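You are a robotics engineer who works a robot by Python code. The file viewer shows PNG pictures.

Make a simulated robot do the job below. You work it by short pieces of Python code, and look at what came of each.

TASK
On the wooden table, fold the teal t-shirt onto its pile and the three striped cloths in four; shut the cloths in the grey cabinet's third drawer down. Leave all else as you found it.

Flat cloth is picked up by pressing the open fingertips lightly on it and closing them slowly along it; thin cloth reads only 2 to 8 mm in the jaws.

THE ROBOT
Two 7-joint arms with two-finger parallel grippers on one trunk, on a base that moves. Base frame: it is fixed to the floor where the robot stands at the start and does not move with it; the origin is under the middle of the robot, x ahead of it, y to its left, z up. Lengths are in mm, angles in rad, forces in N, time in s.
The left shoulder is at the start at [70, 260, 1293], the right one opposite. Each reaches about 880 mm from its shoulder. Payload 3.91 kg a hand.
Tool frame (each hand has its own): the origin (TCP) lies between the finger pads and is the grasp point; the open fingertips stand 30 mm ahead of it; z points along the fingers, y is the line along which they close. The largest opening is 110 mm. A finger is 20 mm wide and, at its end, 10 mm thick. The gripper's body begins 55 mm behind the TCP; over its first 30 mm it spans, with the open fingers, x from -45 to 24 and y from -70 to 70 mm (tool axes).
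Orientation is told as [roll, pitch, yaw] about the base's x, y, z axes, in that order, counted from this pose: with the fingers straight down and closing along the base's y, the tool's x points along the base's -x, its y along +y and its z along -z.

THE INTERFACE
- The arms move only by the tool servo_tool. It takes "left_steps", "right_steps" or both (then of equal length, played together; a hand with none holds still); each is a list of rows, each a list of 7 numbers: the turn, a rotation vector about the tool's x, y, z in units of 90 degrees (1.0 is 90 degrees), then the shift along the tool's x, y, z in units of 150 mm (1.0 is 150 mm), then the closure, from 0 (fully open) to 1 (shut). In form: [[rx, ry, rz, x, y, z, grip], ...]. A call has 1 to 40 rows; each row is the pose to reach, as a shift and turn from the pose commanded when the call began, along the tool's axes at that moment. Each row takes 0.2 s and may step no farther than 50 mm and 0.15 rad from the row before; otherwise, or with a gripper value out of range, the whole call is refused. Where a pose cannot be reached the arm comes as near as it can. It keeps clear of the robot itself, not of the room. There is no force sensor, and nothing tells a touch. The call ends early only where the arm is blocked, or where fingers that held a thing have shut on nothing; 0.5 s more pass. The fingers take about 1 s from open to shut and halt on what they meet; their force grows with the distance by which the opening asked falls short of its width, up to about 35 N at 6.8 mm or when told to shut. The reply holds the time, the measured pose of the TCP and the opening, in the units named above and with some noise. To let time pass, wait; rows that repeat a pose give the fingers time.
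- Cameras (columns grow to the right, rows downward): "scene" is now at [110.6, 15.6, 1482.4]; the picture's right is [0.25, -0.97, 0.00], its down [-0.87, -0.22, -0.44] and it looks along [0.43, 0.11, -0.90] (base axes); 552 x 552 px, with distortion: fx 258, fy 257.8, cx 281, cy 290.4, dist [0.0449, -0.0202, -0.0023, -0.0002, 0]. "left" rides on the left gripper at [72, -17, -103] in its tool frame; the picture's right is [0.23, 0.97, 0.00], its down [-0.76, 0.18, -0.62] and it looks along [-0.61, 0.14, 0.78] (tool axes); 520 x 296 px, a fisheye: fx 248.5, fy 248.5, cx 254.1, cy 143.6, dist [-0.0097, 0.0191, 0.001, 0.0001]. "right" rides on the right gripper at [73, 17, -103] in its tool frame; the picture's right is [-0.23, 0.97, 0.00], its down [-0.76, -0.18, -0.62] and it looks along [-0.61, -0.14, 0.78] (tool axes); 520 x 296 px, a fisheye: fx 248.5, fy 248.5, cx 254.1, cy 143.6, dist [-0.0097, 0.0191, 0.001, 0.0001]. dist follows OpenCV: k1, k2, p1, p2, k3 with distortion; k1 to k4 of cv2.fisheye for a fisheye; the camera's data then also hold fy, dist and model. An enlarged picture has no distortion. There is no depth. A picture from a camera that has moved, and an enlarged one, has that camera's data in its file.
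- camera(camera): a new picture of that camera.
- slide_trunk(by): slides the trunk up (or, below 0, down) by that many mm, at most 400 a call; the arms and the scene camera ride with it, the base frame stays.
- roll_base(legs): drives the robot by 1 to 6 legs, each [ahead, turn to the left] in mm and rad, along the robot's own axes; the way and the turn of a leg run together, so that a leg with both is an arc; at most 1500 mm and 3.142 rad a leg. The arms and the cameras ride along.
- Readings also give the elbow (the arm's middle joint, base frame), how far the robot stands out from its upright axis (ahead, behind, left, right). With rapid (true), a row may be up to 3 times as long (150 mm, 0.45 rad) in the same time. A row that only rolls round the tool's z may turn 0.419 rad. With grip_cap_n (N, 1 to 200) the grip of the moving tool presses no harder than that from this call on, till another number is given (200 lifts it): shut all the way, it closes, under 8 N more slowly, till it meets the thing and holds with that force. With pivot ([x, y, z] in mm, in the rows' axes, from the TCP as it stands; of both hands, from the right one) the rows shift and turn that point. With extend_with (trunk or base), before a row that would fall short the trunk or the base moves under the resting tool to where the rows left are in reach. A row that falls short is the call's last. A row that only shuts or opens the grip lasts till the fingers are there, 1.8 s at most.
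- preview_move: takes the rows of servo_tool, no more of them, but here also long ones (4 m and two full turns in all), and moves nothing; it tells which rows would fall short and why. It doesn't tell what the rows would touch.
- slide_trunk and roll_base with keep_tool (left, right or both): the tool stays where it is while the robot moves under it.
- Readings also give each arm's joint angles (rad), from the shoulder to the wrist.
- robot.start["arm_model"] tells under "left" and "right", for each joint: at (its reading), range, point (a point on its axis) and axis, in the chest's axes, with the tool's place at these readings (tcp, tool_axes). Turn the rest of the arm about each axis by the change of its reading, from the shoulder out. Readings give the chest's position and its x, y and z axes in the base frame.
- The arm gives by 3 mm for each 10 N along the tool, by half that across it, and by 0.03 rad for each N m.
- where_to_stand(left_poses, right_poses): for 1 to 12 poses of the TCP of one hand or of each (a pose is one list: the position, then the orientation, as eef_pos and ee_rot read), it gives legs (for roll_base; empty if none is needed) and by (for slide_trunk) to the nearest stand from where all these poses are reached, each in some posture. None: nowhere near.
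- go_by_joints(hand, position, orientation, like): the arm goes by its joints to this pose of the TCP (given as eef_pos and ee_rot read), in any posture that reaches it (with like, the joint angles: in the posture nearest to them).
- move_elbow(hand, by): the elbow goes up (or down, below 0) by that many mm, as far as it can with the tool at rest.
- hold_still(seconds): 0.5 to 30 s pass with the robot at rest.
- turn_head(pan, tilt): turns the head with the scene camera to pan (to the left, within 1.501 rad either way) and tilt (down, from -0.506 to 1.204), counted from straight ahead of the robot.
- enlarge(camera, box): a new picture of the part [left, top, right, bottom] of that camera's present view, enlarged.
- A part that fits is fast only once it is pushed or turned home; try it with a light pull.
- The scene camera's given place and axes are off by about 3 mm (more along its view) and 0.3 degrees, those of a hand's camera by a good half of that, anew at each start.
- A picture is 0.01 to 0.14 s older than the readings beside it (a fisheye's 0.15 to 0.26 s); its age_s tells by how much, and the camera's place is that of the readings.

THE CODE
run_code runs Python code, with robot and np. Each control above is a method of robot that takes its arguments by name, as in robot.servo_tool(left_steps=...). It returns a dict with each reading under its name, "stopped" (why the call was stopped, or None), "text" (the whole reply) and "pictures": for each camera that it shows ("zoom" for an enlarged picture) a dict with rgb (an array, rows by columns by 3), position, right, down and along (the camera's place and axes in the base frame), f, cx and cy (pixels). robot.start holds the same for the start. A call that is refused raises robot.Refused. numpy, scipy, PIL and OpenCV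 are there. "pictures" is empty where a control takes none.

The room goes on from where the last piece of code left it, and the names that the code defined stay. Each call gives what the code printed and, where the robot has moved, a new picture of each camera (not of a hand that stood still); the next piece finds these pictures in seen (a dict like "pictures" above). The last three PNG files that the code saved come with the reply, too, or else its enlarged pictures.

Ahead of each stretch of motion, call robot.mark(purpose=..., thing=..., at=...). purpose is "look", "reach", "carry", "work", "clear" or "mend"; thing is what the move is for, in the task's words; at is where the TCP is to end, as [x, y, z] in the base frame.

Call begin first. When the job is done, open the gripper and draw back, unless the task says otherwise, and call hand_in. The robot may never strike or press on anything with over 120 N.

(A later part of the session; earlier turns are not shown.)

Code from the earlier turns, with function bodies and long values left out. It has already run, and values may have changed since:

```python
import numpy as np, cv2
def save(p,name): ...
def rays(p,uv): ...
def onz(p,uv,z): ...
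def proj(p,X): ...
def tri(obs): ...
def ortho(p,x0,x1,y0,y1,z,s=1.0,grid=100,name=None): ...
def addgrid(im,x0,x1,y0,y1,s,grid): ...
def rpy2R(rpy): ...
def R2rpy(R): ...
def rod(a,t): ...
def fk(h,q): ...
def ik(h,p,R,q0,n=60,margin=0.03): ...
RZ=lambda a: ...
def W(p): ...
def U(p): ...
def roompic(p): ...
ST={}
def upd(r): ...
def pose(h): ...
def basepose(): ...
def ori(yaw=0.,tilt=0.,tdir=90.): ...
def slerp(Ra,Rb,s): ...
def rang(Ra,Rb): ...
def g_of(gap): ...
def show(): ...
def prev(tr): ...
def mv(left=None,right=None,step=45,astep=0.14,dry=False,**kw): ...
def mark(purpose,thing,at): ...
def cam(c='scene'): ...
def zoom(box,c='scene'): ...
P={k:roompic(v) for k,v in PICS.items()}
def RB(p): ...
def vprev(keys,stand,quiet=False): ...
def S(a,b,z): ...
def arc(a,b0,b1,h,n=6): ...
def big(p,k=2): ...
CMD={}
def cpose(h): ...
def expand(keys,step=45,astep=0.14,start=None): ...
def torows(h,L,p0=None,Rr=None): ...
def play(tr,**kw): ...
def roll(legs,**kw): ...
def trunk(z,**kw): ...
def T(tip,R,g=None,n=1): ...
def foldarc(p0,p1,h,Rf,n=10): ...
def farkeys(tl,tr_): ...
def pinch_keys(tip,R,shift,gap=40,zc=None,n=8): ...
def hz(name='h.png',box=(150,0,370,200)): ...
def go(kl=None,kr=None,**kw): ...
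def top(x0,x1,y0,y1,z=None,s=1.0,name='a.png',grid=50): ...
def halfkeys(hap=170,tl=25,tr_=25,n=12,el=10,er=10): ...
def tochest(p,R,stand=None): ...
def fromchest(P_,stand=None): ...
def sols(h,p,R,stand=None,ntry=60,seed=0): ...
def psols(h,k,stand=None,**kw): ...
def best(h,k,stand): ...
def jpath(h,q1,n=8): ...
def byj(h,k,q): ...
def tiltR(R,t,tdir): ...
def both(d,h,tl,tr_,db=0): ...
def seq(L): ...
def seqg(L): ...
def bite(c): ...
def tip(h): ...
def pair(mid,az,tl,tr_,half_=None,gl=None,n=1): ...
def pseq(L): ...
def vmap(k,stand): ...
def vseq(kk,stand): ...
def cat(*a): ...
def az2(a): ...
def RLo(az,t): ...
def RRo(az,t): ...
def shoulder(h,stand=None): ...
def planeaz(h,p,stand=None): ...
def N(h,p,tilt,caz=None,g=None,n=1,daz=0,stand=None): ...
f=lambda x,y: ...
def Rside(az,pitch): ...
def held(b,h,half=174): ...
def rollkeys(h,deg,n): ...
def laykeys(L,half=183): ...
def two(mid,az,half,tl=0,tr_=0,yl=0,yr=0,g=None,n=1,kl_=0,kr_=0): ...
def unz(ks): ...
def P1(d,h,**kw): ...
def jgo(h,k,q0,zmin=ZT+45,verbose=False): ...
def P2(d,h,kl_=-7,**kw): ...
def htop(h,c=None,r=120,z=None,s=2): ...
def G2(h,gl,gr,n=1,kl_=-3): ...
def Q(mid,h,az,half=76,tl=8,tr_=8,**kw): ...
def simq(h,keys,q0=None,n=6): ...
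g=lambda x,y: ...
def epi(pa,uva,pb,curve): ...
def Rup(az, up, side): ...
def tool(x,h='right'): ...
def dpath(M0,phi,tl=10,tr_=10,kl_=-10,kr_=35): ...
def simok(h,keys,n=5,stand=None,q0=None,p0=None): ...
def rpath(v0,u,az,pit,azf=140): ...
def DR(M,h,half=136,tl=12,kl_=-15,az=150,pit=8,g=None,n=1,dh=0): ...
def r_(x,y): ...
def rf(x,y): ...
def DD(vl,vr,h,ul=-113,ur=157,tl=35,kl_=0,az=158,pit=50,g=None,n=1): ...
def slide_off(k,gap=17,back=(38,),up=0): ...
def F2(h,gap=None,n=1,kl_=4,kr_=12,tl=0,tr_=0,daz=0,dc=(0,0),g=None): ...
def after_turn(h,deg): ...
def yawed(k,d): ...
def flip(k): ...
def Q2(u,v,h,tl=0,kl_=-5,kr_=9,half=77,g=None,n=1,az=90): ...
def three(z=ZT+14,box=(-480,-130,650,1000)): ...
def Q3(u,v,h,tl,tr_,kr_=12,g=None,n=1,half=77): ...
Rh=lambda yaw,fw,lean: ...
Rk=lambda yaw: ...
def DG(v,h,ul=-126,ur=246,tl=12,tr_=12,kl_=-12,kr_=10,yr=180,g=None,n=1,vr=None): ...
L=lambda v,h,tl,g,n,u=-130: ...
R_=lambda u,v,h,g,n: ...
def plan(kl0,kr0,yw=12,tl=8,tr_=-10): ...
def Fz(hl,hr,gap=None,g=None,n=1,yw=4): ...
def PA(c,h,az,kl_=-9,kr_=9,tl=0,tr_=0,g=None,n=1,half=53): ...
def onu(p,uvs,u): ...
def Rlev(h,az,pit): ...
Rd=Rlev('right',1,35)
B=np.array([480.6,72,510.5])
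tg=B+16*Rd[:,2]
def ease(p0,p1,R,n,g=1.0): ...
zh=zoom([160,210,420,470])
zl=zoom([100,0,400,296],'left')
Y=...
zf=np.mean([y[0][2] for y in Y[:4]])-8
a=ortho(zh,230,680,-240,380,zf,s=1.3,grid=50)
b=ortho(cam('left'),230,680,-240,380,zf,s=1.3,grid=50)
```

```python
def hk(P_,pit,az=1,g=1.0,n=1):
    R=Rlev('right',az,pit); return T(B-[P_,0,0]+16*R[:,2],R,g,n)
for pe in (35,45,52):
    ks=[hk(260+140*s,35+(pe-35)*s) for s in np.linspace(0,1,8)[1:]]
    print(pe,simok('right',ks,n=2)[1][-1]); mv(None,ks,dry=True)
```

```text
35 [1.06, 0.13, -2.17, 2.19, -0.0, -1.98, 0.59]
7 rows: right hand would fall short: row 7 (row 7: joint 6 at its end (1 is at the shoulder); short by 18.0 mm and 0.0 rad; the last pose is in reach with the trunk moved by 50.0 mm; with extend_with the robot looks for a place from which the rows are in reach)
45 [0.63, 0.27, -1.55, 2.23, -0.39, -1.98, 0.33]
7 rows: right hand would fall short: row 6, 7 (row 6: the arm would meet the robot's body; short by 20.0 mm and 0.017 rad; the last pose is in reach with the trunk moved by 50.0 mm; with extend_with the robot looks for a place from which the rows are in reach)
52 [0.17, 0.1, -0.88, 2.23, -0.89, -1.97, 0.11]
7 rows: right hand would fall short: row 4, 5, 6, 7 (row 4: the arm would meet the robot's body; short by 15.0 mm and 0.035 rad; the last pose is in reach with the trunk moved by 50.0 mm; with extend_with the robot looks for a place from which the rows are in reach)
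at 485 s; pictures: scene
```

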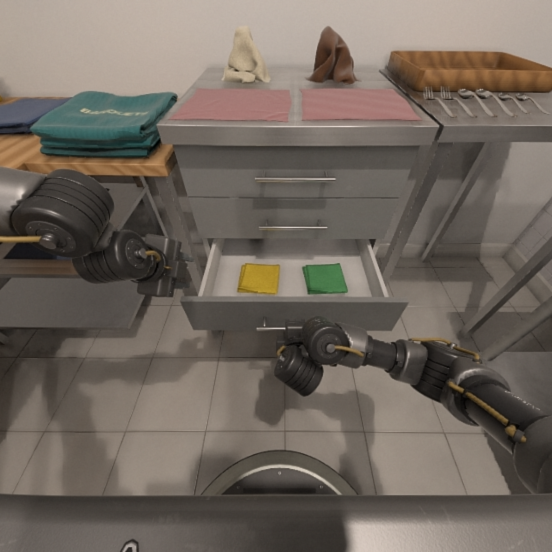

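```python
ks=[hk(260+120*(1-np.cos(np.pi*s))/2,35-5*s) for s in np.linspace(0,1,13)[1:]]
mv(None,ks,dry=True)
mark('work',"grey cabinet's third drawer",B-[380,0,0])
try: go(None,ks,grip_cap_n=20)
except RuntimeError as e: print(e)
show(); zh=zoom([150,210,430,490]); save(zh['rgb'],'z.png')
```

```text
12 rows: right hand would fall short: row 10, 11, 12 (row 10: joint 6 at its end (1 is at the shoulder); short by 6.0 mm and 0.0 rad; the last pose is in reach with the trunk moved by 50.0 mm; with extend_with the robot looks for a place from which the rows are in reach)
NOT MOVED (12 rows): right hand would fall short: row 10, 11, 12 (row 10: joint 6 at its end (1 is at the shoulder); short by 6.0 mm and 0.0 rad; the last pose is in reach with the trunk moved by 50.0 mm; with extend_with the robot looks for a place from which the rows are in reach)
t=485.3 base [-282.7  104.5  899.8] hd 0.3
 left [250.8 325.4 702.2] z-axis [0.63, -0.13, -0.76] close [0.75, -0.16, 0.65] gap 49.0 elbow [ 81.  583.2 997. ] q [1.93, 0.68, -2.01, 2.28, -1.05, -0.6, 1.29]
 right [211.4  70.8 519.3] z-axis [0.82, 0.0, -0.57] close [-0.57, -0.0, -0.82] gap 11.5 elbow [  53.9 -202.7  632. ] q [0.76, 0.21, -1.31, 1.88, -1.18, -1.73, 0.91]
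at 485 s; pictures: scene, z.png
```

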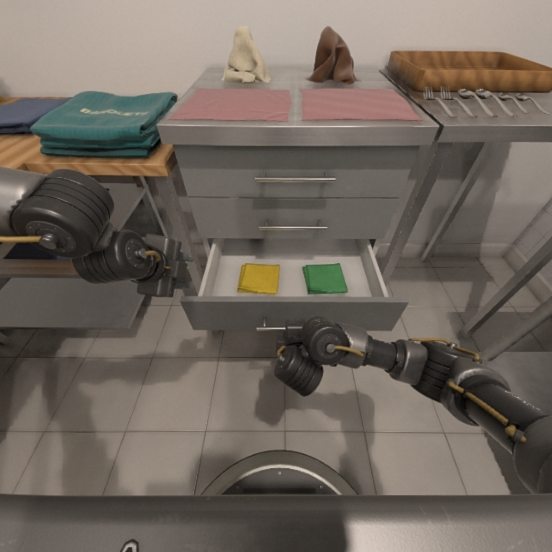

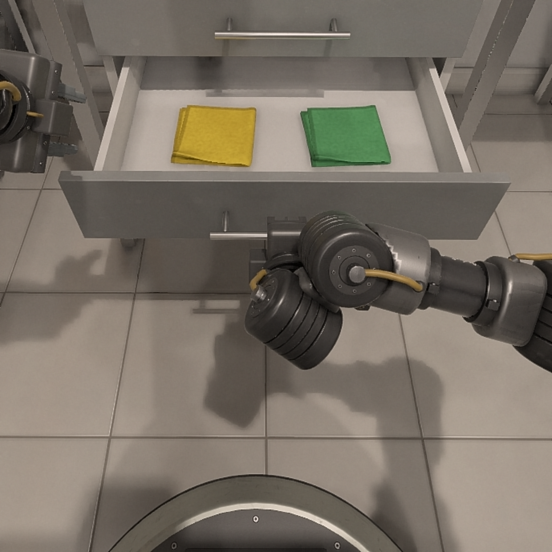

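```python
def ok(kl=None,kr=None):
    keys={h:k for h,k in (('left',kl),('right',kr)) if k is not None}; tr=expand(keys,45,0.14)
    return 'every row is in reach' in robot.preview_move(**{h+'_steps':torows(h,tr[h]) for h in tr})['text']
good=None
for pe in (35,37,39):
    ks=[hk(260+120*(1-np.cos(np.pi*s))/2,35+(pe-35)*s) for s in np.linspace(0,1,13)[1:]]
    if ok(None,ks): good=ks; print(pe); break
if good:
    mark('work',"grey cabinet's third drawer",B-[380,0,0])
    try: go(None,good,grip_cap_n=20)
    except RuntimeError as e: print(e)
show(); zh=zoom([150,210,430,490]); save(zh['rgb'],'z.png')
```

```text
35
off right [ 1.6 -1.4  0.7] 0.02
["right joints allow a turn about the tool's z of: [2.443, 0.0]"]
t=488.2 base [-282.7  104.3  899.3] hd 0.4
 left [250.7 325.4 702. ] z-axis [0.63, -0.13, -0.76] close [0.75, -0.16, 0.65] gap 49.0 elbow [ 81.  583.2 996. ] q [1.93, 0.68, -2.01, 2.28, -1.05, -0.6, 1.29]
 right [ 90.7  70.4 519.2] z-axis [0.82, -0.0, -0.57] close [-0.57, -0.0, -0.82] gap 11.5 elbow [  55.9 -208.2  635. ] q [0.8, 0.22, -1.77, 2.16, -0.48, -2.02, 0.64]
at 488 s; pictures: scene, right, z.png
```

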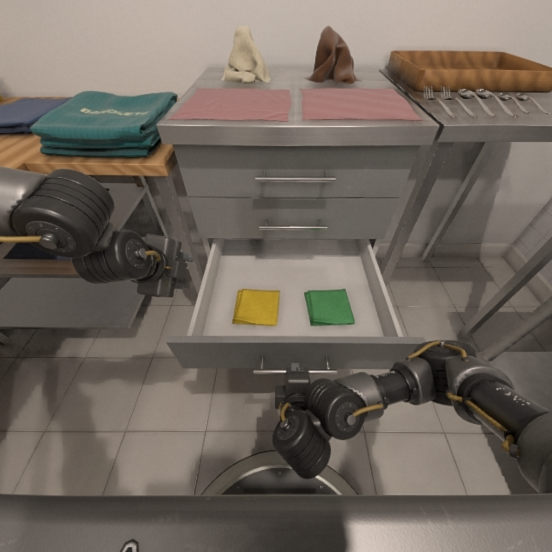

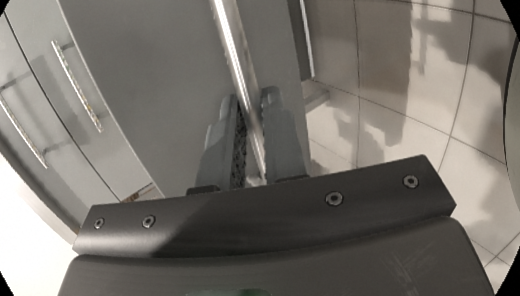

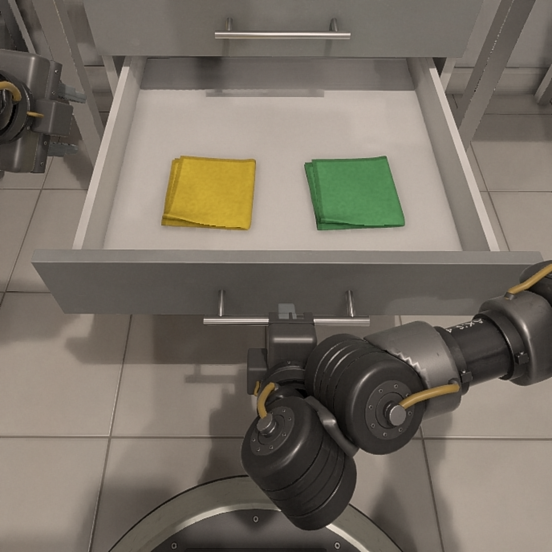

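```python
pr,Rr_=cpose('right'); tp=tip('right'); dn=Rr_[:,1]*np.sign(-Rr_[2,1])
for pit,bk in ((35,12),(30,12),(40,12),(35,5)):
    R2=Rlev('right',1,pit); ks=[T(tp+10*dn,Rr_,g_of(56),3),T(tp+10*dn-[bk,0,2],R2,g_of(60),1)]
    print(pit,bk,ok(None,ks))
S4=(-283,104,90.4,1300)
def GS(v,z,pit,ul=-350,ur=-242,sp=9,g=None,n=1):
    return T([ul,v,z],Rlev('left',90-sp,pit),g,n),T([ur,v,z],Rlev('right',90+sp,pit),g,n)
for tz in (1230,1300):
    S4=(-283,104,90.4,tz)
    k2=vseq(unz([GS(660,830,15),GS(735,835,15),GS(700,1000,30)]),S4)
    print(tz,simok('left',k2[0]),simok('right',k2[1])); mv(k2[0],k2[1],dry=True)
```

```text
35 12 False
30 12 False
40 12 True
35 5 True
1230 (np.float64(20.4), [[1.34, 0.01, -2.39, 1.79, -0.9, -1.7, 1.67], [1.47, -0.08, -2.54, 1.65, -0.69, -1.48, 1.63], [1.74, 0.13, -1.98, 2.07, -1.44, -1.06, 1.9]]) (np.float64(9.9), [[1.33, -0.0, -2.37, 1.77, -0.78, -1.7, 1.53], [1.46, -0.11, -2.54, 1.6, -0.65, -1.44, 1.6], [0.59, -0.05, -0.4, 2.04, -1.4, -1.66, 0.09]])
12 rows: left hand would fall short: row 8 (row 8: joint 3 at its end (1 is at the shoulder); short by 28.0 mm and 0.0 rad; another posture of the arm reaches the last pose; with extend_with the robot looks for a place from which the rows are in reach)
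right hand would fall short: row 8 (row 8: joint 3 at its end (1 is at the shoulder); short by 12.0 mm and 0.0 rad; another posture of the arm reaches the last pose; with extend_with the robot looks for a place from which the rows are in reach)
1300 (np.float64(49.5), [[1.15, -0.17, -2.54, 1.44, -1.44, -1.65, 2.34], [1.33, -0.08, -2.54, 1.48, -0.49, -1.47, 1.41], [1.16, 0.38, -1.47, 1.98, -1.04, -1.38, 0.88]]) (np.float64(36.3), [[1.17, -0.19, -2.54, 1.45, -1.24, -1.61, 2.14], [1.3, -0.06, -2.54, 1.44, -0.14, -1.42, 1.07], [1.06, 0.32, -1.34, 1.95, -1.11, -1.44, 0.82]])
13 rows: left hand would fall short: row 4 (row 4: joint 3 at its end (1 is at the shoulder); short by 11.0 mm and 0.017 rad; another posture of the arm reaches the last pose; with extend_with the robot looks for a place from which the rows are in reach)
right hand would fall short: row 8, 9, 10 (row 8: joint 3 at its end (1 is at the shoulder); short by 33.0 mm and 0.0 rad; another posture of the arm reaches the last pose; with extend_with the robot looks for a place from which the rows are in reach)
at 488 s; pictures: scene
```

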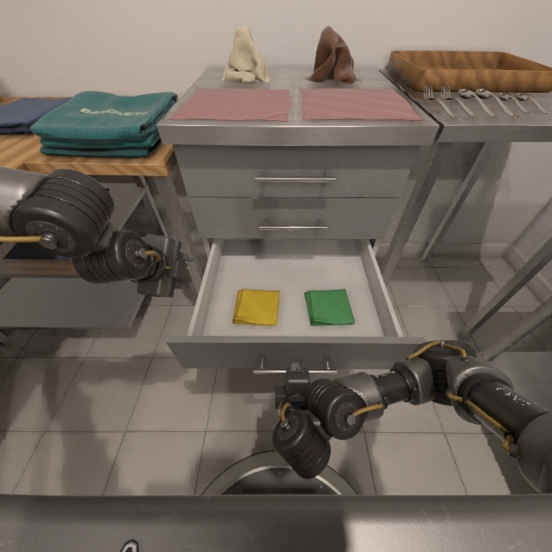

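```python
def SP(mid,az,pit,half=54,sp=16,g=None,n=1):
    """two hands holding the stack's front edge; az: direction the stack extends; pit: pitch down"""
    mid=np.array(mid,float); b=np.r_[az2(az+90),0]; Rp_=rod(b,np.radians(pit))
    return T(mid+half*b,Rp_@Rlev('left',az-sp,0),g,n),T(mid-half*b,Rp_@Rlev('right',az+sp,0),g,n)
print(np.round(SP([0,0,0],90,20)[0][1][:,2],2))
for tz in (1020,1080):
  for sp in (14,22):
    S4=(-283,104,90.4,tz); S5=(-283,104,0.4,tz)
    k2=vseq(unz([SP([-296,640,830],90,15,sp=sp),SP([-296,733,835],90,15,sp=sp),SP([-296,745,960],90,50,sp=sp),SP([-296,660,960],90,70,sp=sp)]),S4)
    k3=vseq(unz([SP([420,70,640],0,62,sp=sp),SP([300,70,505],0,60,sp=sp),SP([260,70,600],0,60,sp=sp)]),S5)
    print(tz,sp,simok('left',k2[0]+k3[0]),'\n',simok('right',k2[1]+k3[1])); mv(k2[0]+k3[0],k2[1]+k3[1],dry=True)
```

```text
[ 0.3  0.9 -0.3]
1020 14 (np.float64(52.0), [[2.09, -0.34, -2.54, 2.29, -1.44, -1.17, 2.81], [2.04, -0.08, -2.54, 2.08, -0.8, -1.27, 1.95], [2.46, 0.14, -2.42, 1.83, -0.48, -0.01, 1.6], [2.53, 0.18, -2.35, 1.86, -0.52, 0.38, 1.7], [1.72, -0.08, -2.54, 1.22, -0.35, -0.02, 1.43], [1.46, -0.05, -2.54, 1.44, -0.31, -0.5, 1.4], [1.68, -0.01, -2.44, 1.8, -0.5, -0.6, 1.59]]) 
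 (np.float64(1.1), [[1.42, 0.4, -1.83, 2.33, -0.35, -1.69, 0.58], [1.67, 0.34, -2.03, 2.06, -0.39, -1.37, 0.86], [1.86, 0.3, -1.38, 1.7, -1.44, -0.33, 1.31], [2.01, 0.29, -1.47, 1.74, -1.44, 0.13, 1.49], [1.43, 0.31, -1.77, 1.27, -0.8, -0.3, 0.82], [1.17, 0.39, -1.91, 1.54, -0.49, -0.65, 0.77], [1.31, 0.46, -1.82, 1.88, -0.84, -0.77, 1.11]])
33 rows: left hand would fall short: row 5, 6, 7, 8 (row 5: joint 3, 5 at its end (1 is at the shoulder); short by 24.0 mm and 0.105 rad; another posture of the arm reaches the last pose; with extend_with the robot looks for a place from which the rows are in reach)
1020 22 (np.float64(37.6), [[1.77, 0.28, -2.16, 2.37, -0.86, -1.56, 1.48], [1.93, -0.15, -2.54, 2.12, -1.44, -1.46, 2.59], [2.4, 0.26, -2.39, 1.85, -0.4, -0.03, 1.48], [2.48, 0.3, -2.33, 1.9, -0.46, 0.34, 1.65], [1.69, 0.02, -2.51, 1.24, -0.2, -0.01, 1.33], [1.43, 0.05, -2.54, 1.45, -0.09, -0.46, 1.21], [1.66, 0.1, -2.47, 1.82, -0.25, -0.6, 1.35]]) 
 (np.float64(19.0), [[1.45, 0.4, -1.73, 2.35, -1.0, -1.55, 1.16], [1.87, 0.26, -2.54, 2.07, 0.51, -1.2, 0.45], [2.19, 0.36, -1.98, 1.81, -0.78, -0.11, 1.38], [2.25, 0.37, -1.9, 1.85, -0.89, 0.25, 1.57], [1.58, 0.31, -2.17, 1.32, -0.42, -0.08, 0.99], [1.32, 0.36, -2.27, 1.54, -0.15, -0.47, 0.86], [1.51, 0.45, -2.23, 1.91, -0.34, -0.62, 1.03]])
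33 rows: left hand would fall short: row 8, 9, 10, 11, 12, 13, 14, 15, 16, 17, 18, 19, 20, 21, 22, 23, 24, 25, 26, 27, 28, 29, 30, 31, 32, 33 (row 8: joint 3, 5 at its end (1 is at the shoulder); short by 13.0 mm and 0.0 rad; another posture of the arm reaches the last pose; with extend_with the robot looks for a place from which the rows are in reach)
right hand would fall short: row 8, 9, 10, 11, 12, 13, 14, 15, 16 (row 8: joint 3 at its end (1 is at the shoulder); short by 9.0 mm and 0.0 rad; another posture of the arm reaches the last pose; with extend_with the robot looks for a place from which the rows are in reach)
1080 14 (np.float64(32.2), [[1.24, 0.38, -1.68, 2.25, -1.14, -1.72, 1.21], [1.86, -0.03, -2.54, 2.0, -0.65, -1.38, 1.72], [2.31, 0.16, -2.37, 1.86, -0.54, -0.17, 1.57], [2.39, 0.2, -2.3, 1.92, -0.59, 0.22, 1.68], [1.57, -0.09, -2.54, 1.08, -0.33, -0.04, 1.36], [1.3, -0.06, -2.54, 1.24, -0.25, -0.47, 1.28], [1.52, 0.0, -2.44, 1.67, -0.43, -0.64, 1.45]]) 
 (np.float64(0.2), [[1.35, 0.32, -1.86, 2.23, -0.82, -1.73, 1.07], [1.82, -0.04, -2.44, 1.96, -0.83, -1.37, 1.8], [2.31, 0.11, -2.36, 1.84, -0.56, -0.17, 1.62], [2.38, 0.16, -2.28, 1.9, -0.6, 0.22, 1.73], [1.6, 0.08, -2.54, 1.22, -0.27, -0.09, 1.27], [1.31, 0.13, -2.54, 1.36, -0.15, -0.5, 1.15], [1.53, 0.2, -2.48, 1.78, -0.31, -0.68, 1.28]])
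32 rows: left hand would fall short: row 4, 5, 6, 7, 8 (row 4: joint 3, 5 at its end (1 is at the shoulder); short by 29.0 mm and 0.122 rad; another posture of the arm reaches the last pose; with extend_with the robot looks for a place from which the rows are in reach)
1080 22 (np.float64(37.2), [[1.51, 0.25, -2.05, 2.26, -1.36, -1.69, 1.82], [1.77, -0.13, -2.54, 2.01, -1.44, -1.54, 2.52], [2.23, 0.32, -2.28, 1.88, -0.49, -0.19, 1.4], [2.31, 0.34, -2.22, 1.95, -0.58, 0.17, 1.59], [1.51, 0.03, -2.42, 1.1, -0.23, -0.03, 1.19], [1.26, 0.05, -2.5, 1.25, -0.05, -0.41, 1.1], [1.48, 0.12, -2.44, 1.69, -0.19, -0.61, 1.21]]) 
 (np.float64(32.9), [[1.55, 0.21, -2.1, 2.24, -1.13, -1.67, 1.65], [1.77, -0.18, -2.54, 1.98, -1.44, -1.49, 2.54], [2.21, 0.28, -2.23, 1.86, -0.54, -0.21, 1.44], [2.28, 0.31, -2.16, 1.93, -0.63, 0.15, 1.63], [1.53, 0.21, -2.4, 1.21, -0.2, -0.04, 1.08], [1.26, 0.23, -2.48, 1.35, 0.03, -0.4, 0.95], [1.48, 0.33, -2.46, 1.77, -0.09, -0.6, 1.02]])
32 rows: left hand would fall short: row 4, 5, 6, 7 (row 4: the arm can't take that pose from this posture; short by 25.0 mm and 0.105 rad; another posture of the arm reaches the last pose; with extend_with the robot looks for a place from which the rows are in reach)
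right hand would fall short: row 7, 8, 9, 10, 11, 12, 13, 14, 15, 16, 17, 18, 19, 20, 21, 22, 23, 24, 25, 26, 27, 28, 29, 30, 31, 32 (row 7: joint 3, 5 at its end (1 is at the shoulder); short by 7.0 mm and 0.0 rad; another posture of the arm reaches the last pose; with extend_with the robot looks for a place from which the rows are in reach)
at 488 s; pictures: scene
```

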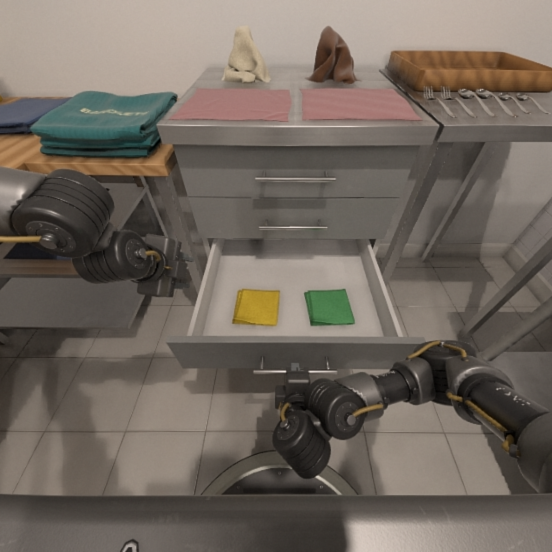

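```python
for tz,vb,pit,sp in ((1080,24,18,14),(1130,24,18,14),(1080,0,15,12),(1040,10,18,14)):
    S4=(-283,vb,90.4,tz); S5=(-283,vb+40,0.4,tz)
    k2=vseq(unz([SP([-296,610,850],90,50,sp=sp,half=70),SP([-296,675,835],90,pit+4,sp=sp),SP([-296,733,805],90,pit,sp=sp),SP([-296,733,850],90,pit,sp=sp),SP([-296,745,960],90,50,sp=sp),SP([-296,660,960],90,70,sp=sp)]),S4)
    k3=vseq(unz([SP([420,70,640],0,62,sp=sp),SP([300,70,505],0,60,sp=sp),SP([260,70,600],0,60,sp=sp)]),S5)
    a=simok('left',k2[0]+k3[0]); b=simok('right',k2[1]+k3[1]); print(tz,vb,a[0],a[1][1:4],b[0],b[1][1:4]); mv(k2[0]+k3[0],k2[1]+k3[1],dry=True)
```

```text
1080 24 0.3 [[1.7, 0.33, -2.24, 1.95, -0.16, -1.17, 0.82], [1.68, 0.21, -2.45, 1.69, 0.16, -1.06, 0.72], [1.74, 0.27, -2.34, 1.76, -0.0, -1.05, 0.76]] 74.7 [[0.5, 0.12, -0.77, 1.92, 0.47, -1.12, -1.35], [0.52, 0.09, -0.69, 1.67, 0.29, -0.86, -1.23], [0.57, 0.08, -0.67, 1.74, 0.27, -0.98, -1.24]]
36 rows: right hand would fall short: row 3, 4, 5, 6, 10 (row 3: the arm would meet the robot's body; short by 44.0 mm and 0.052 rad; another posture of the arm reaches the last pose; with extend_with the robot looks for a place from which the rows are in reach)
1130 24 0.3 [[1.64, 0.26, -2.41, 1.86, 0.17, -1.18, 0.65], [1.57, 0.17, -2.52, 1.58, 0.31, -1.06, 0.64], [1.65, 0.23, -2.43, 1.68, 0.19, -1.06, 0.66]] 49.4 [[0.43, 0.14, -0.79, 1.84, 0.44, -0.98, -1.29], [0.49, 0.11, -0.74, 1.56, 0.31, -0.72, -1.18], [0.53, 0.11, -0.72, 1.66, 0.3, -0.85, -1.2]]
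36 rows: right hand would fall short: row 20, 21, 24, 25, 26, 27, 28, 29, 30, 31, 32, 33, 34, 35, 36 (row 20: joint 6 at its end (1 is at the shoulder); short by 23.0 mm and 0.105 rad; another posture of the arm reaches the last pose; with extend_with the robot looks for a place from which the rows are in reach)
1080 0 0.3 [[1.72, 0.26, -2.31, 1.86, -0.12, -1.18, 0.85], [1.68, 0.14, -2.51, 1.59, 0.13, -1.08, 0.82], [1.75, 0.2, -2.41, 1.67, 0.01, -1.06, 0.83]] 56.8 [[0.62, 0.2, -0.95, 1.82, 0.54, -1.06, -1.2], [0.64, 0.17, -0.9, 1.56, 0.39, -0.8, -1.08], [0.69, 0.17, -0.86, 1.64, 0.36, -0.91, -1.09]]
38 rows: right hand would fall short: row 3, 4, 5, 6, 7, 22, 23 (row 3: the arm would meet the robot's body; short by 40.0 mm and 0.052 rad; another posture of the arm reaches the last pose; with extend_with the robot looks for a place from which the rows are in reach)
1040 10 0.3 [[1.73, 0.36, -2.09, 1.94, -0.4, -1.11, 0.93], [1.71, 0.27, -2.31, 1.7, 0.01, -1.01, 0.72], [1.77, 0.32, -2.2, 1.76, -0.16, -0.99, 0.78]] 79.4 [[0.53, 0.03, -0.66, 1.92, 0.44, -1.2, -1.45], [0.53, -0.01, -0.53, 1.68, 0.22, -0.93, -1.36], [0.59, -0.03, -0.51, 1.74, 0.22, -1.04, -1.37]]
37 rows: right hand would fall short: row 2, 3, 4, 5, 6, 7, 8, 9, 20, 21, 22, 23, 27, 28, 29, 30, 31, 32, 33, 34, 35, 36, 37 (row 2: the arm would meet the robot's body; short by 10.0 mm and 0.017 rad; another posture of the arm reaches the last pose; with extend_with the robot looks for a place from which the rows are in reach)
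at 488 s; pictures: scene
```

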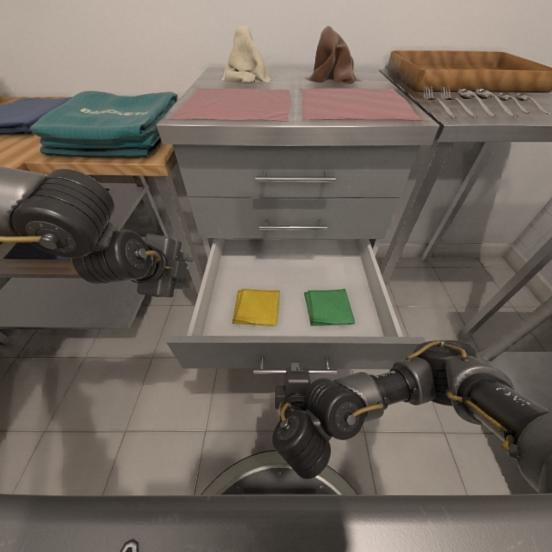

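```python
pr,Rr_=cpose('right'); tp=tip('right'); dn=Rr_[:,1]*np.sign(-Rr_[2,1])
ks=[T(tp+10*dn,Rr_,g_of(56),3),T(tp+10*dn-[12,0,2],Rlev('right',1,40),g_of(60),1)]
mark('clear',"grey cabinet's third drawer",ks[-1][0]); go(None,ks,grip_cap_n=200)
print(tip('right'),ST['right_finger_gap'])
# lower fingertip's front corner against the bar
p_,R_=pose('right'); dn=R_[:,1]*np.sign(-R_[2,1]); print('lower tip inner',p_+30*R_[:,2]+30*dn,'upper outer',p_+30*R_[:,2]-40*dn,'bar',B-[379,0,0])
save(zoom([170,20,350,200],'right')['rgb'],'z.png')
```

```text
["right joints allow a turn about the tool's z of: [2.443, 0.0]"]
[ 96.   72.1 491.1] 60.2
lower tip inner [ 76.7  71.2 467.8] upper outer [121.9  72.  521.3] bar [101.6  72.  510.5]
at 490 s; pictures: scene, right, z.png
```

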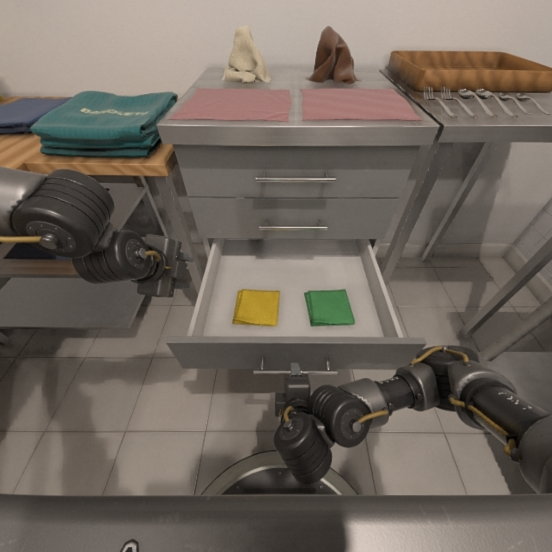

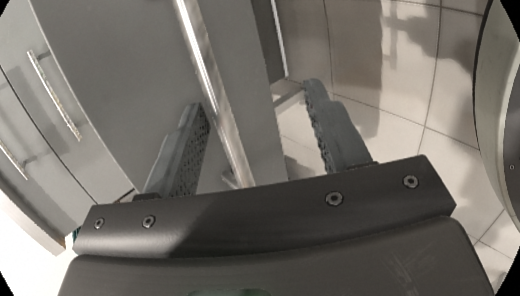

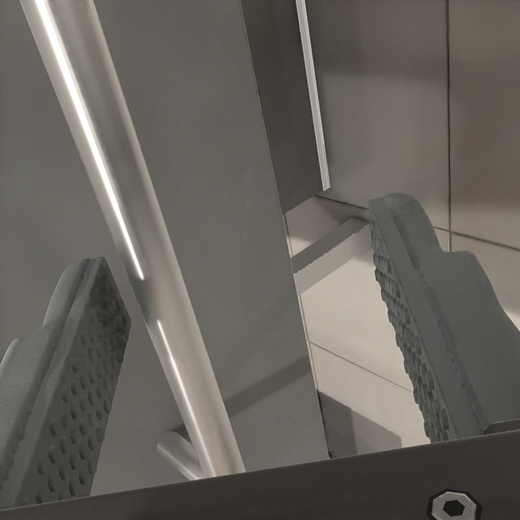

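```python
mark('reach','the three folded cloths',[73,72,700])
r=upd(robot.slide_trunk(by=190)); print(r['stopped']); CMD.clear(); show()
S4=(-353,34,90.4,1090); S5=(-283,104,0.4,1090); sp=14
mid_r=T([290,20,730],Rlev('right',10,38),g_of(80))
for pit in (18,):
    k2=vseq(unz([SP([-300,615,850],90,42,sp=sp,half=70),SP([-300,675,835],90,pit+4,sp=sp),SP([-300,733,805],90,pit,sp=sp),SP([-300,733,850],90,pit,sp=sp),SP([-300,745,960],90,50,sp=sp),SP([-300,660,960],90,65,sp=sp)]),S4)
    k3=vseq(unz([SP([420,70,640],0,62,sp=sp),SP([300,70,505],0,60,sp=sp),SP([260,70,600],0,60,sp=sp)]),S5)
    kl=[T([285,260,870],cpose('left')[1])]+k2[0]+k3[0]; kr=[mid_r]+k2[1]+k3[1]
    simq('left',kl); simq('right',kr); mv(kl,kr,dry=True)
```

```text
None
t=492.9 base [-282.1  104.8 1089.1] hd 0.4
 left [251.5 325.9 891.1] z-axis [0.63, -0.13, -0.76] close [0.75, -0.15, 0.65] gap 49.0 elbow [  81.   583.2 1186. ] q [1.93, 0.68, -2.01, 2.27, -1.05, -0.6, 1.28]
 right [ 73.2  72.2 698.8] z-axis [0.76, 0.01, -0.65] close [-0.65, -0.01, -0.76] gap 60.2 elbow [  47.9 -212.8  818. ] q [0.78, 0.24, -1.78, 2.18, -0.35, -1.99, 0.52]
   [1.92, 0.47, -1.99, 2.19, -1.09, -0.59, 1.43] 0.2 0.0 elbow [ 117.5  515.2 1198.3]
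   [1.8, 0.15, -1.97, 2.02, -1.08, -0.81, 1.69] 0.0 0.0 elbow [ 157.5  395.2 1162.1]
   [1.72, 0.07, -2.21, 1.85, -0.63, -1.2, 1.35] 0.1 0.0 elbow [ 163.8  368.6 1128.3]
   [1.74, -0.07, -2.52, 1.61, -0.24, -1.1, 1.26] 0.0 0.0 elbow [ 161.8  324.6 1126.2]
   [1.81, -0.01, -2.42, 1.68, -0.34, -1.08, 1.27] 0.0 0.0 elbow [ 159.1  342.  1156.2]
   [2.04, 0.08, -2.07, 1.44, -0.78, -0.11, 1.33] 0.0 0.0 elbow [ 131.4  371.2 1247. ]
   [2.1, 0.12, -1.98, 1.58, -0.92, 0.11, 1.48] 0.0 0.0 elbow [ 119.4  383.9 1270.1]
   [1.46, -0.01, -2.27, 1.03, -0.48, -0.11, 1.12] 0.1 0.0 elbow [ 160.1  340.5 1028.7]
   [1.22, 0.01, -2.37, 1.2, -0.29, -0.49, 1.11] 0.0 0.0 elbow [133.8 350.9 937.4]
   [1.41, 0.1, -2.27, 1.64, -0.51, -0.68, 1.29] 0.0 0.0 elbow [ 157.1  380.9 1009.8]
   [0.76, 0.49, -1.23, 2.01, -0.34, -1.36, -0.07] 0.1 0.0 elbow [  38.1 -306.4  845.5]
   [0.34, -0.37, 0.08, 2.2, -0.33, -1.72, -1.49] 0.0 0.0 elbow [-63.1 -20.8 766.1]
   [0.31, 0.08, -0.38, 2.02, 0.04, -1.09, -1.3] 0.0 0.0 elbow [ -67.8 -171.6  737.8]
   [0.37, 0.07, -0.37, 1.77, 0.02, -0.83, -1.3] 0.2 0.0 elbow [ -48.1 -170.1  746.4]
   [0.42, 0.06, -0.35, 1.84, -0.02, -0.96, -1.28] 0.1 0.0 elbow [ -29.4 -167.   755.8]
   [0.92, -0.34, 0.22, 1.64, -0.51, -1.86, -1.22] 0.0 0.0 elbow [ 91.8 -32.6 894.9]
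   [0.82, -0.37, 0.14, 1.75, -0.3, -1.98, -1.31] 50.8 0.151 elbow [ 69.5 -20.  871.4]
   [0.57, -0.2, -0.0, 1.2, -0.15, -1.27, -1.4] 0.1 0.0 elbow [ 14.7 -78.8 793.3]
   [0.19, -0.15, -0.1, 1.33, -0.11, -0.99, -1.42] 0.0 0.0 elbow [-109.   -93.   728.6]
   [0.09, -0.17, -0.14, 1.76, -0.11, -1.32, -1.4] 0.0 0.0 elbow [-146.4  -85.9  721.4]
37 rows: every row is in reach
at 493 s; pictures: scene, right, left
```

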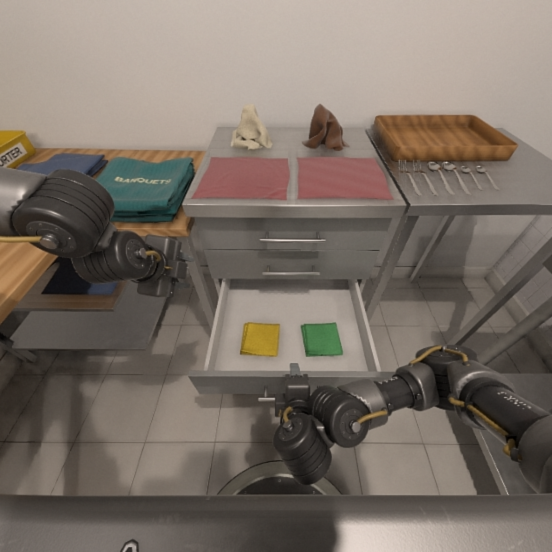

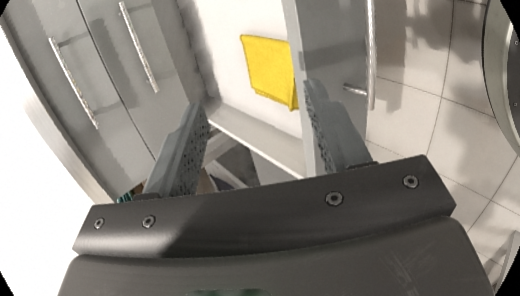

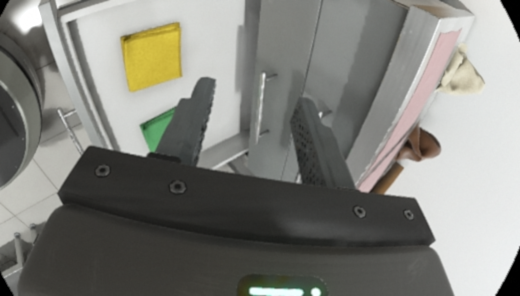

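```python
mark('reach','the three folded cloths',[-320,400,700])
roll([[-110,float(np.radians(89.6))]]); show()
ph=cam(); a=proj(ph,[[-305,760,830]])[0]; zh=zoom([a[0]-60,a[1]-60,a[0]+60,a[1]+60]); save(zh['rgb'],'z.png'); P['stk']=zh
```

```text
t=497.2 base [-352.9   34.2 1089. ] hd 90.3
 left [-573.9  567.   891.8] z-axis [0.13, 0.63, -0.76] close [0.15, 0.75, 0.65] gap 49.0 elbow [-831.2  397.2 1187. ] q [1.93, 0.68, -2.01, 2.28, -1.05, -0.6, 1.29]
 right [-319.4  389.5  699.6] z-axis [-0.01, 0.76, -0.65] close [0.01, -0.65, -0.76] gap 60.2 elbow [-34.2 363.9 818. ] q [0.78, 0.24, -1.78, 2.19, -0.35, -1.99, 0.52]
at 497 s; pictures: scene, right, left, z.png
```

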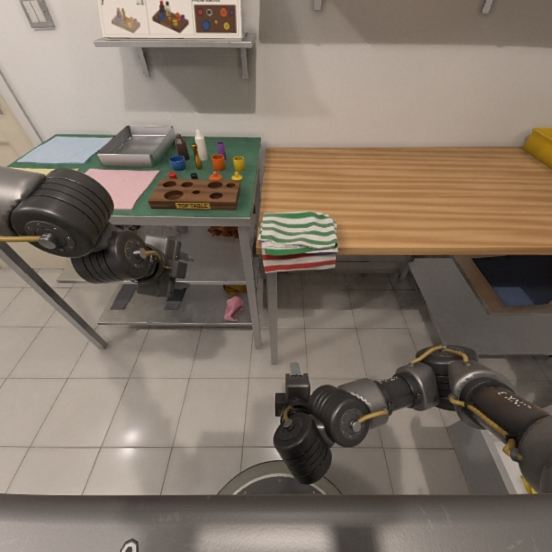

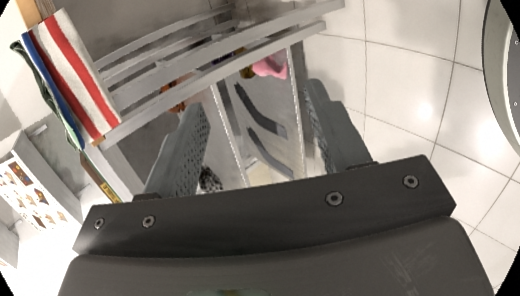

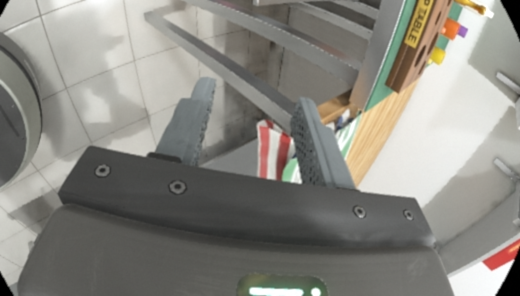

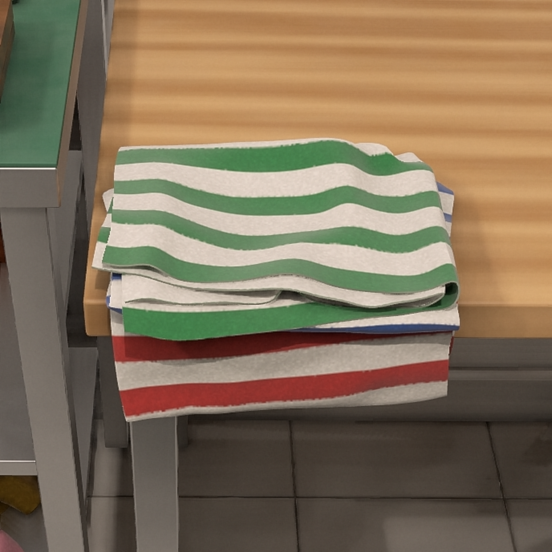

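```python
zr=zoom([0,0,160,160],'right'); zl=zoom([240,90,360,210],'left'); P['stkr']=zr; P['stkl']=zl
save(np.hstack([zh['rgb'],cv2.resize(zr['rgb'],(552,552)),cv2.resize(zl['rgb'],(552,552))]),'z.png')
```

```text
at 497 s; pictures: z.png
```

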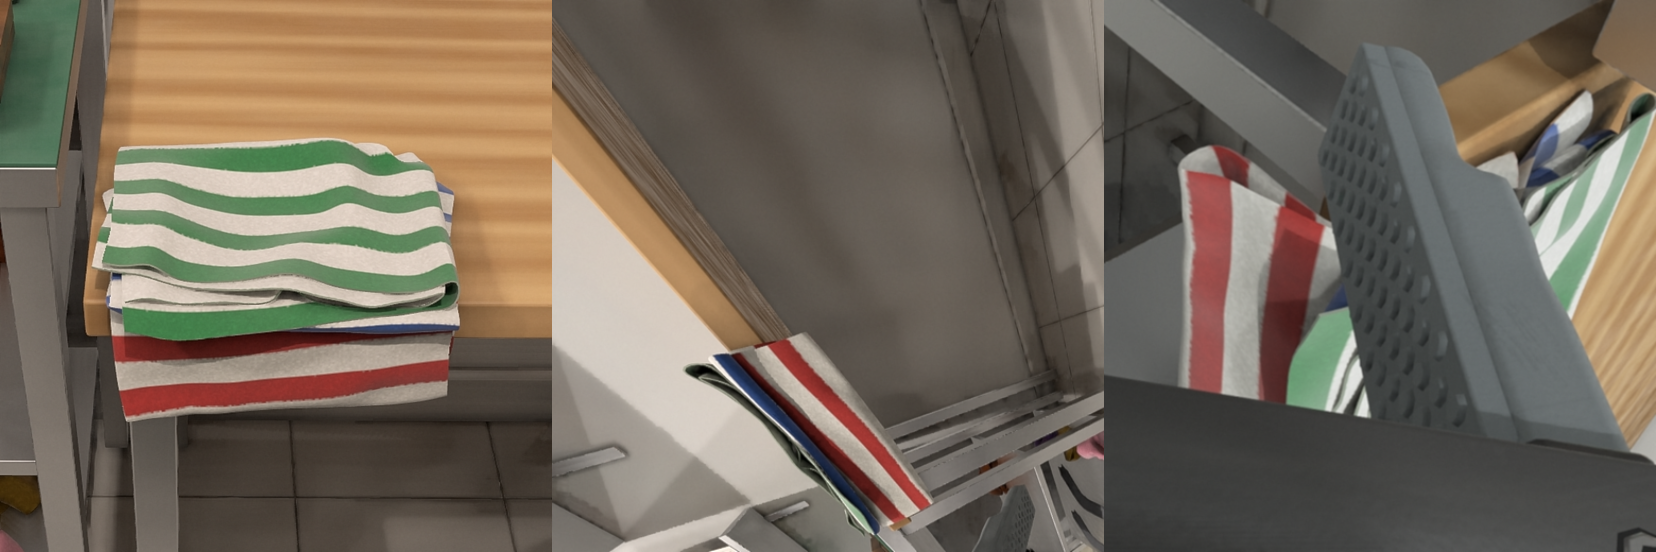

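```python
def l_(x,y): return ((x-1104)*520/552,y*520/552)
for nm,a,b in (('red R bottom',(806,333),(447,395)),('red L bottom',(935,502),(127,421)),('blue R',(712,356),(459,327)),('green R',(686,368),(456,285)),('green bottom L',(868,535),(124,332))):
    print(nm,tri([(zr,r_(*a)),(zh,b)]))
print('red L bottom (left cam)',tri([(zl,l_(1182,163)),(zh,(127,421))]))
print('green bottom L (left cam)',tri([(zl,l_(1322,313)),(zh,(124,332))]))
print('green top far L',tri([(zl,l_(1650,97)),(zh,(118,149))]))
print('table edge top (head)',onz(zh,[(85,305),(470,306),(545,306)],821.5))
print('table edge top (right cam)',onz(zr,[r_(553,133),r_(640,240),r_(722,345)],821.5))
```

```text
red R bottom (array([-190.8,  733.2,  754.7]), [1.7, 1.7])
red L bottom (array([-403.2,  714.8,  747.6]), [0.2, 0.2])
blue R (array([-197. ,  715.4,  828. ]), [2.2, 2.2])
green R (array([-200.5,  726.4,  851.1]), [2.7, 2.7])
green bottom L (array([-398.1,  698.9,  838.3]), [2.1, 2.1])
red L bottom (left cam) (array([-402.6,  706.4,  752.1]), [2.8, 2.8])
green bottom L (left cam) (array([-400. ,  699.6,  833.1]), [2.7, 2.7])
green top far L (array([-411.2,  884.4,  837.1]), [4.8, 4.8])
table edge top (head) [[-427.2  742.8  821.5]
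 [-187.4  743.1  821.5]
 [-140.8  743.3  821.5]]
table edge top (right cam) [[ -30.6  835.2  821.5]
 [-100.3  801.1  821.5]
 [-184.7  746.2  821.5]]
at 497 s; pictures: none, as the robot has not moved
```

```python
for nm,pts,z in (('green top layer edge',[(104,264),(150,266),(200,281),(240,280),(290,275),(350,287),(400,293),(444,284)],852),('2nd',[(104,268),(170,282),(230,291),(290,290),(370,306),(420,303)],848),('3rd',[(126,302),(200,306),(270,302)],843),('bottom',[(124,332),(200,340),(280,333),(350,321),(420,311)],838),('blue crease',[(108,305),(300,330),(380,332),(459,330)],829),('green far',[(118,149),(230,144),(330,139),(400,160)],842)):
    print(nm,np.round(onz(zh,pts,z)[:,:2]).astype(int).tolist())
zh2=zoom([255,215,347,285]); save(zh2['rgb'],'z.png')
```

```text
green top layer edge [[-414, 744], [-386, 742], [-355, 728], [-332, 729], [-302, 734], [-267, 723], [-238, 718], [-211, 726]]
2nd [[-414, 746], [-374, 732], [-338, 724], [-302, 725], [-255, 710], [-226, 713]]
3rd [[-400, 719], [-355, 716], [-314, 720]]
bottom [[-400, 698], [-355, 691], [-308, 698], [-266, 709], [-224, 718]]
blue crease [[-412, 734], [-295, 711], [-248, 709], [-200, 711]]
green far [[-413, 885], [-335, 892], [-266, 898], [-220, 873]]
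at 497 s; pictures: z.png
```

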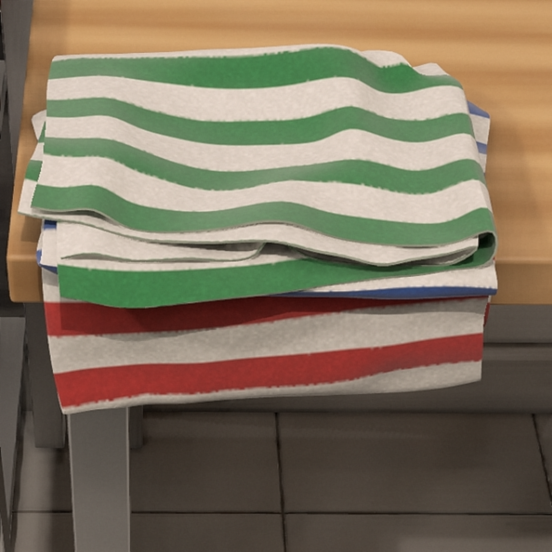

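```python
def FK(h,u,v,z,pit,G,n=1,sp=12,g=None):
    """lower fingertip's inner face at (u,v,z)"""
    R=rod(np.array([-1.,0,0]),np.radians(pit))@Rlev(h,90-sp if h=='left' else 90+sp,0); up=R[:,1]*np.sign(R[2,1])
    return T(np.array([u,v,z])+up*G/2,R,g_of(G) if g is None else g,n)
UL,UR=-352,-244
kr=[FK('right',-270,540,690,8,80),FK('right',UR+8,680,728,-24,100)]
kl=[FK('left',-460,610,810,35,80),FK('left',UL-14,640,778,16,104)]
rest_r=[FK('right',UR,742,740,-24,100),FK('right',UR,730,785,-12,100),FK('right',UR,733,815,4,100),FK('right',UR,733,815,4,100),FK('right',UR,750,834,35,90),FK('right',UR,750,834,35,12)]
rest_l=[kl[-1],kl[-1],kl[-1],FK('left',UL,733,778,16,104),FK('left',UL,750,834,35,90),FK('left',UL,750,834,35,12)]
simq('right',kr+rest_r); simq('left',kl+rest_l); mv(kl+rest_l,kr+rest_r,dry=True)
```

```text
[1.38, 0.04, -2.54, 2.01, -0.6, -1.98, 1.51] 0.2 0.001 elbow [-97.6 473.1 993.5]
   [1.31, -0.06, -2.54, 1.32, -1.16, -1.98, 2.09] 38.6 0.147 elbow [-134.5  462.8  967.1]
   [1.26, -0.11, -2.54, 1.08, -1.44, -1.98, 2.41] 10.7 0.087 elbow [-153.5  454.5  952. ]
   [1.48, -0.02, -2.52, 1.48, -1.44, -1.89, 2.36] 0.0 0.0 elbow [-120.5  479.9 1031.5]
   [1.72, -0.06, -2.54, 1.76, -1.44, -1.55, 2.43] 22.7 0.067 elbow [-136.1  481.7 1118.7]
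   [1.72, -0.06, -2.54, 1.76, -1.44, -1.55, 2.43] 22.7 0.067 elbow [-136.1  481.7 1118.7]
   [1.66, 0.44, -1.87, 1.62, -0.62, -0.67, 0.85] 0.1 0.0 elbow [  39.9  460.5 1112.7]
   [1.61, 0.46, -1.9, 1.69, -0.57, -0.76, 0.84] 0.1 0.0 elbow [  46.1  458.8 1094.3]
   [1.72, 0.42, -1.99, 2.12, -0.92, -1.02, 1.39] 0.0 0.0 elbow [-742.7  457.3 1128.8]
   [1.62, 0.09, -2.15, 1.9, -0.77, -1.43, 1.39] 0.0 0.0 elbow [-622.5  482.1 1089.9]
   [1.62, 0.09, -2.15, 1.9, -0.77, -1.43, 1.39] 0.0 0.0 elbow [-622.5  482.1 1089.9]
   [1.62, 0.09, -2.15, 1.9, -0.77, -1.43, 1.39] 0.0 0.0 elbow [-622.5  482.1 1089.9]
   [1.62, 0.09, -2.15, 1.9, -0.77, -1.43, 1.39] 0.0 0.0 elbow [-622.5  482.1 1089.9]
   [1.79, -0.12, -2.52, 1.58, -0.4, -1.08, 1.43] 0.0 0.0 elbow [-551.4  473.1 1144.1]
   [1.93, -0.05, -2.38, 1.46, -0.5, -0.51, 1.41] 0.0 0.0 elbow [-576.9  464.1 1199.1]
   [1.88, -0.05, -2.39, 1.53, -0.51, -0.6, 1.44] 0.0 0.0 elbow [-575.   468.2 1183.8]
23 rows: right hand would fall short: row 6, 7, 8, 9, 10, 11, 14, 15, 16, 17, 18, 19, 20, 21, 22, 23 (row 6: joint 3, 6 at its end (1 is at the shoulder); short by 9.0 mm and 0.052 rad; another posture of the arm reaches the last pose; with extend_with the robot looks for a place from which the rows are in reach)
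at 497 s; pictures: scene
```

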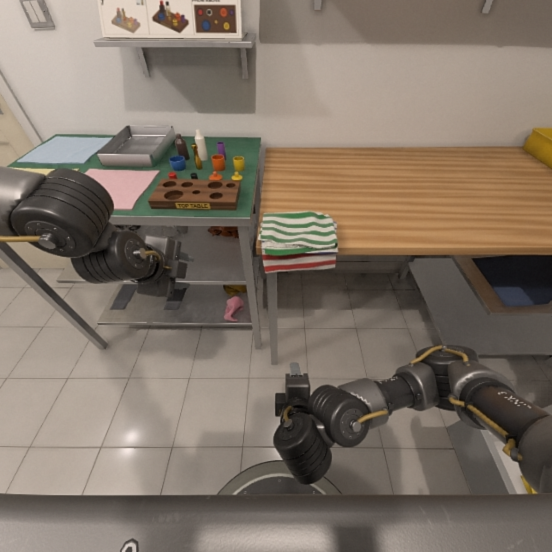

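```python
k=kr[-1]; q,e,a=ik('right',*tochest(k[0],k[1]),np.array([0.3,0.1,-0.5,1.5,0.2,0,-1.3])); print(np.round(q,2),e); jpath('right',q,6)
for mid_ in ([T([-270,560,735],Rlev('right',100,40),g_of(80)),T([-245,630,770],Rlev('right',102,20),g_of(90))],[T([-290,520,760],Rlev('right',96,42),g_of(80)),T([-250,620,780],Rlev('right',100,25),g_of(90))]):
    kr2=mid_+[kr[-1]]; print(simok('right',kr2+rest_r)); mv([kl[0]]+kl+rest_l,kr2+rest_r,dry=True)
```

```text
[ 0.1  0.1 -0.5  1.5  0.4  0.4 -1.5] 0.005782770754428172
   tip [-319.8  412.1  680.3] elbow [-34.4 364.5 817.6]
   tip [-403.2  421.7  661.2] elbow [-42.6 339.8 794.5]
   tip [-469.7  458.3  679.4] elbow [-49.6 313.  774. ]
   tip [-491.8  523.   718.8] elbow [-55.2 283.9 756. ]
   tip [-453.7  597.4  756.9] elbow [-59.7 252.8 740.7]
   tip [-360.   651.7  776.6] elbow [-63.1 219.5 728.1]
   tip [-236.   659.7  773.7] elbow [-65.6 184.3 718.7]
(np.float64(68.0), [[0.67, 0.49, -1.23, 2.15, -0.11, -1.5, -0.3], [1.65, -0.04, -2.54, 1.98, -1.32, -1.46, 2.28], [1.31, -0.06, -2.54, 1.32, -1.16, -1.98, 2.09], [1.26, -0.11, -2.54, 1.08, -1.44, -1.98, 2.41], [1.48, -0.02, -2.52, 1.48, -1.44, -1.89, 2.36], [1.72, -0.06, -2.54, 1.76, -1.44, -1.55, 2.43], [1.72, -0.06, -2.54, 1.76, -1.44, -1.55, 2.43], [1.69, 0.43, -1.92, 1.63, -0.6, -0.66, 0.88], [1.65, 0.45, -1.95, 1.7, -0.55, -0.75, 0.88]])
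27 rows: right hand would fall short: row 12, 13, 14, 15, 18, 19, 20, 21, 22, 23, 24, 25, 26, 27 (row 12: joint 3, 6 at its end (1 is at the shoulder); short by 6.0 mm and 0.122 rad; another posture of the arm reaches the last pose; with extend_with the robot looks for a place from which the rows are in reach)
(np.float64(68.0), [[0.72, 0.4, -1.33, 2.25, -0.0, -1.76, -0.28], [1.61, 0.33, -2.33, 2.09, -0.24, -1.4, 0.9], [1.31, -0.06, -2.54, 1.32, -1.16, -1.98, 2.09], [1.26, -0.11, -2.54, 1.08, -1.44, -1.98, 2.41], [1.48, -0.02, -2.52, 1.48, -1.44, -1.89, 2.36], [1.72, -0.06, -2.54, 1.76, -1.44, -1.55, 2.43], [1.72, -0.06, -2.54, 1.76, -1.44, -1.55, 2.43], [1.69, 0.43, -1.92, 1.63, -0.6, -0.66, 0.88], [1.65, 0.45, -1.95, 1.7, -0.55, -0.75, 0.88]])
28 rows: right hand would fall short: row 3, 4 (row 3: the arm would meet the robot's body; short by 34.0 mm and 0.017 rad; another posture of the arm reaches the last pose; with extend_with the robot looks for a place from which the rows are in reach)
at 497 s; pictures: scene
```

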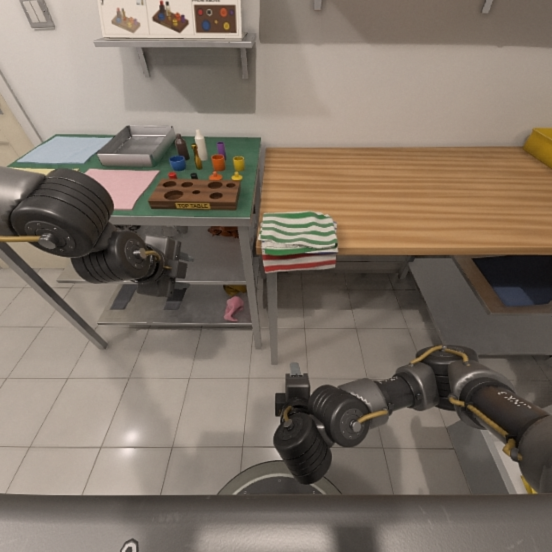

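```python
for mid_ in ([T([-285,560,660],Rlev('right',98,42),g_of(80)),T([-250,630,690],Rlev('right',102,12),g_of(90))],[T([-285,540,650],Rlev('right',96,45),g_of(80)),T([-255,620,670],Rlev('right',100,20),g_of(90))]):
    kr2=mid_+[kr[-1]]; print(simok('right',kr2+rest_r)); mv([kl[0]]+kl+rest_l,kr2+rest_r,dry=True)
```

```text
(np.float64(68.0), [[0.94, 0.44, -1.65, 1.95, -0.37, -1.4, 0.35], [1.33, -0.05, -2.54, 1.65, -1.44, -1.71, 2.35], [1.31, -0.06, -2.54, 1.32, -1.16, -1.98, 2.09], [1.26, -0.11, -2.54, 1.08, -1.44, -1.98, 2.41], [1.48, -0.02, -2.52, 1.48, -1.44, -1.89, 2.36], [1.72, -0.06, -2.54, 1.76, -1.44, -1.55, 2.43], [1.72, -0.06, -2.54, 1.76, -1.44, -1.55, 2.43], [1.69, 0.43, -1.92, 1.63, -0.6, -0.66, 0.88], [1.65, 0.45, -1.95, 1.7, -0.55, -0.75, 0.88]])
27 rows: every row is in reach
(np.float64(68.0), [[0.79, 0.43, -1.5, 1.97, -0.32, -1.46, 0.19], [1.37, -0.09, -2.54, 1.71, -1.37, -1.54, 2.29], [1.31, -0.06, -2.54, 1.32, -1.16, -1.98, 2.09], [1.26, -0.11, -2.54, 1.08, -1.44, -1.98, 2.41], [1.48, -0.02, -2.52, 1.48, -1.44, -1.89, 2.36], [1.72, -0.06, -2.54, 1.76, -1.44, -1.55, 2.43], [1.72, -0.06, -2.54, 1.76, -1.44, -1.55, 2.43], [1.69, 0.43, -1.92, 1.63, -0.6, -0.66, 0.88], [1.65, 0.45, -1.95, 1.7, -0.55, -0.75, 0.88]])
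28 rows: every row is in reach
at 497 s; pictures: scene
```

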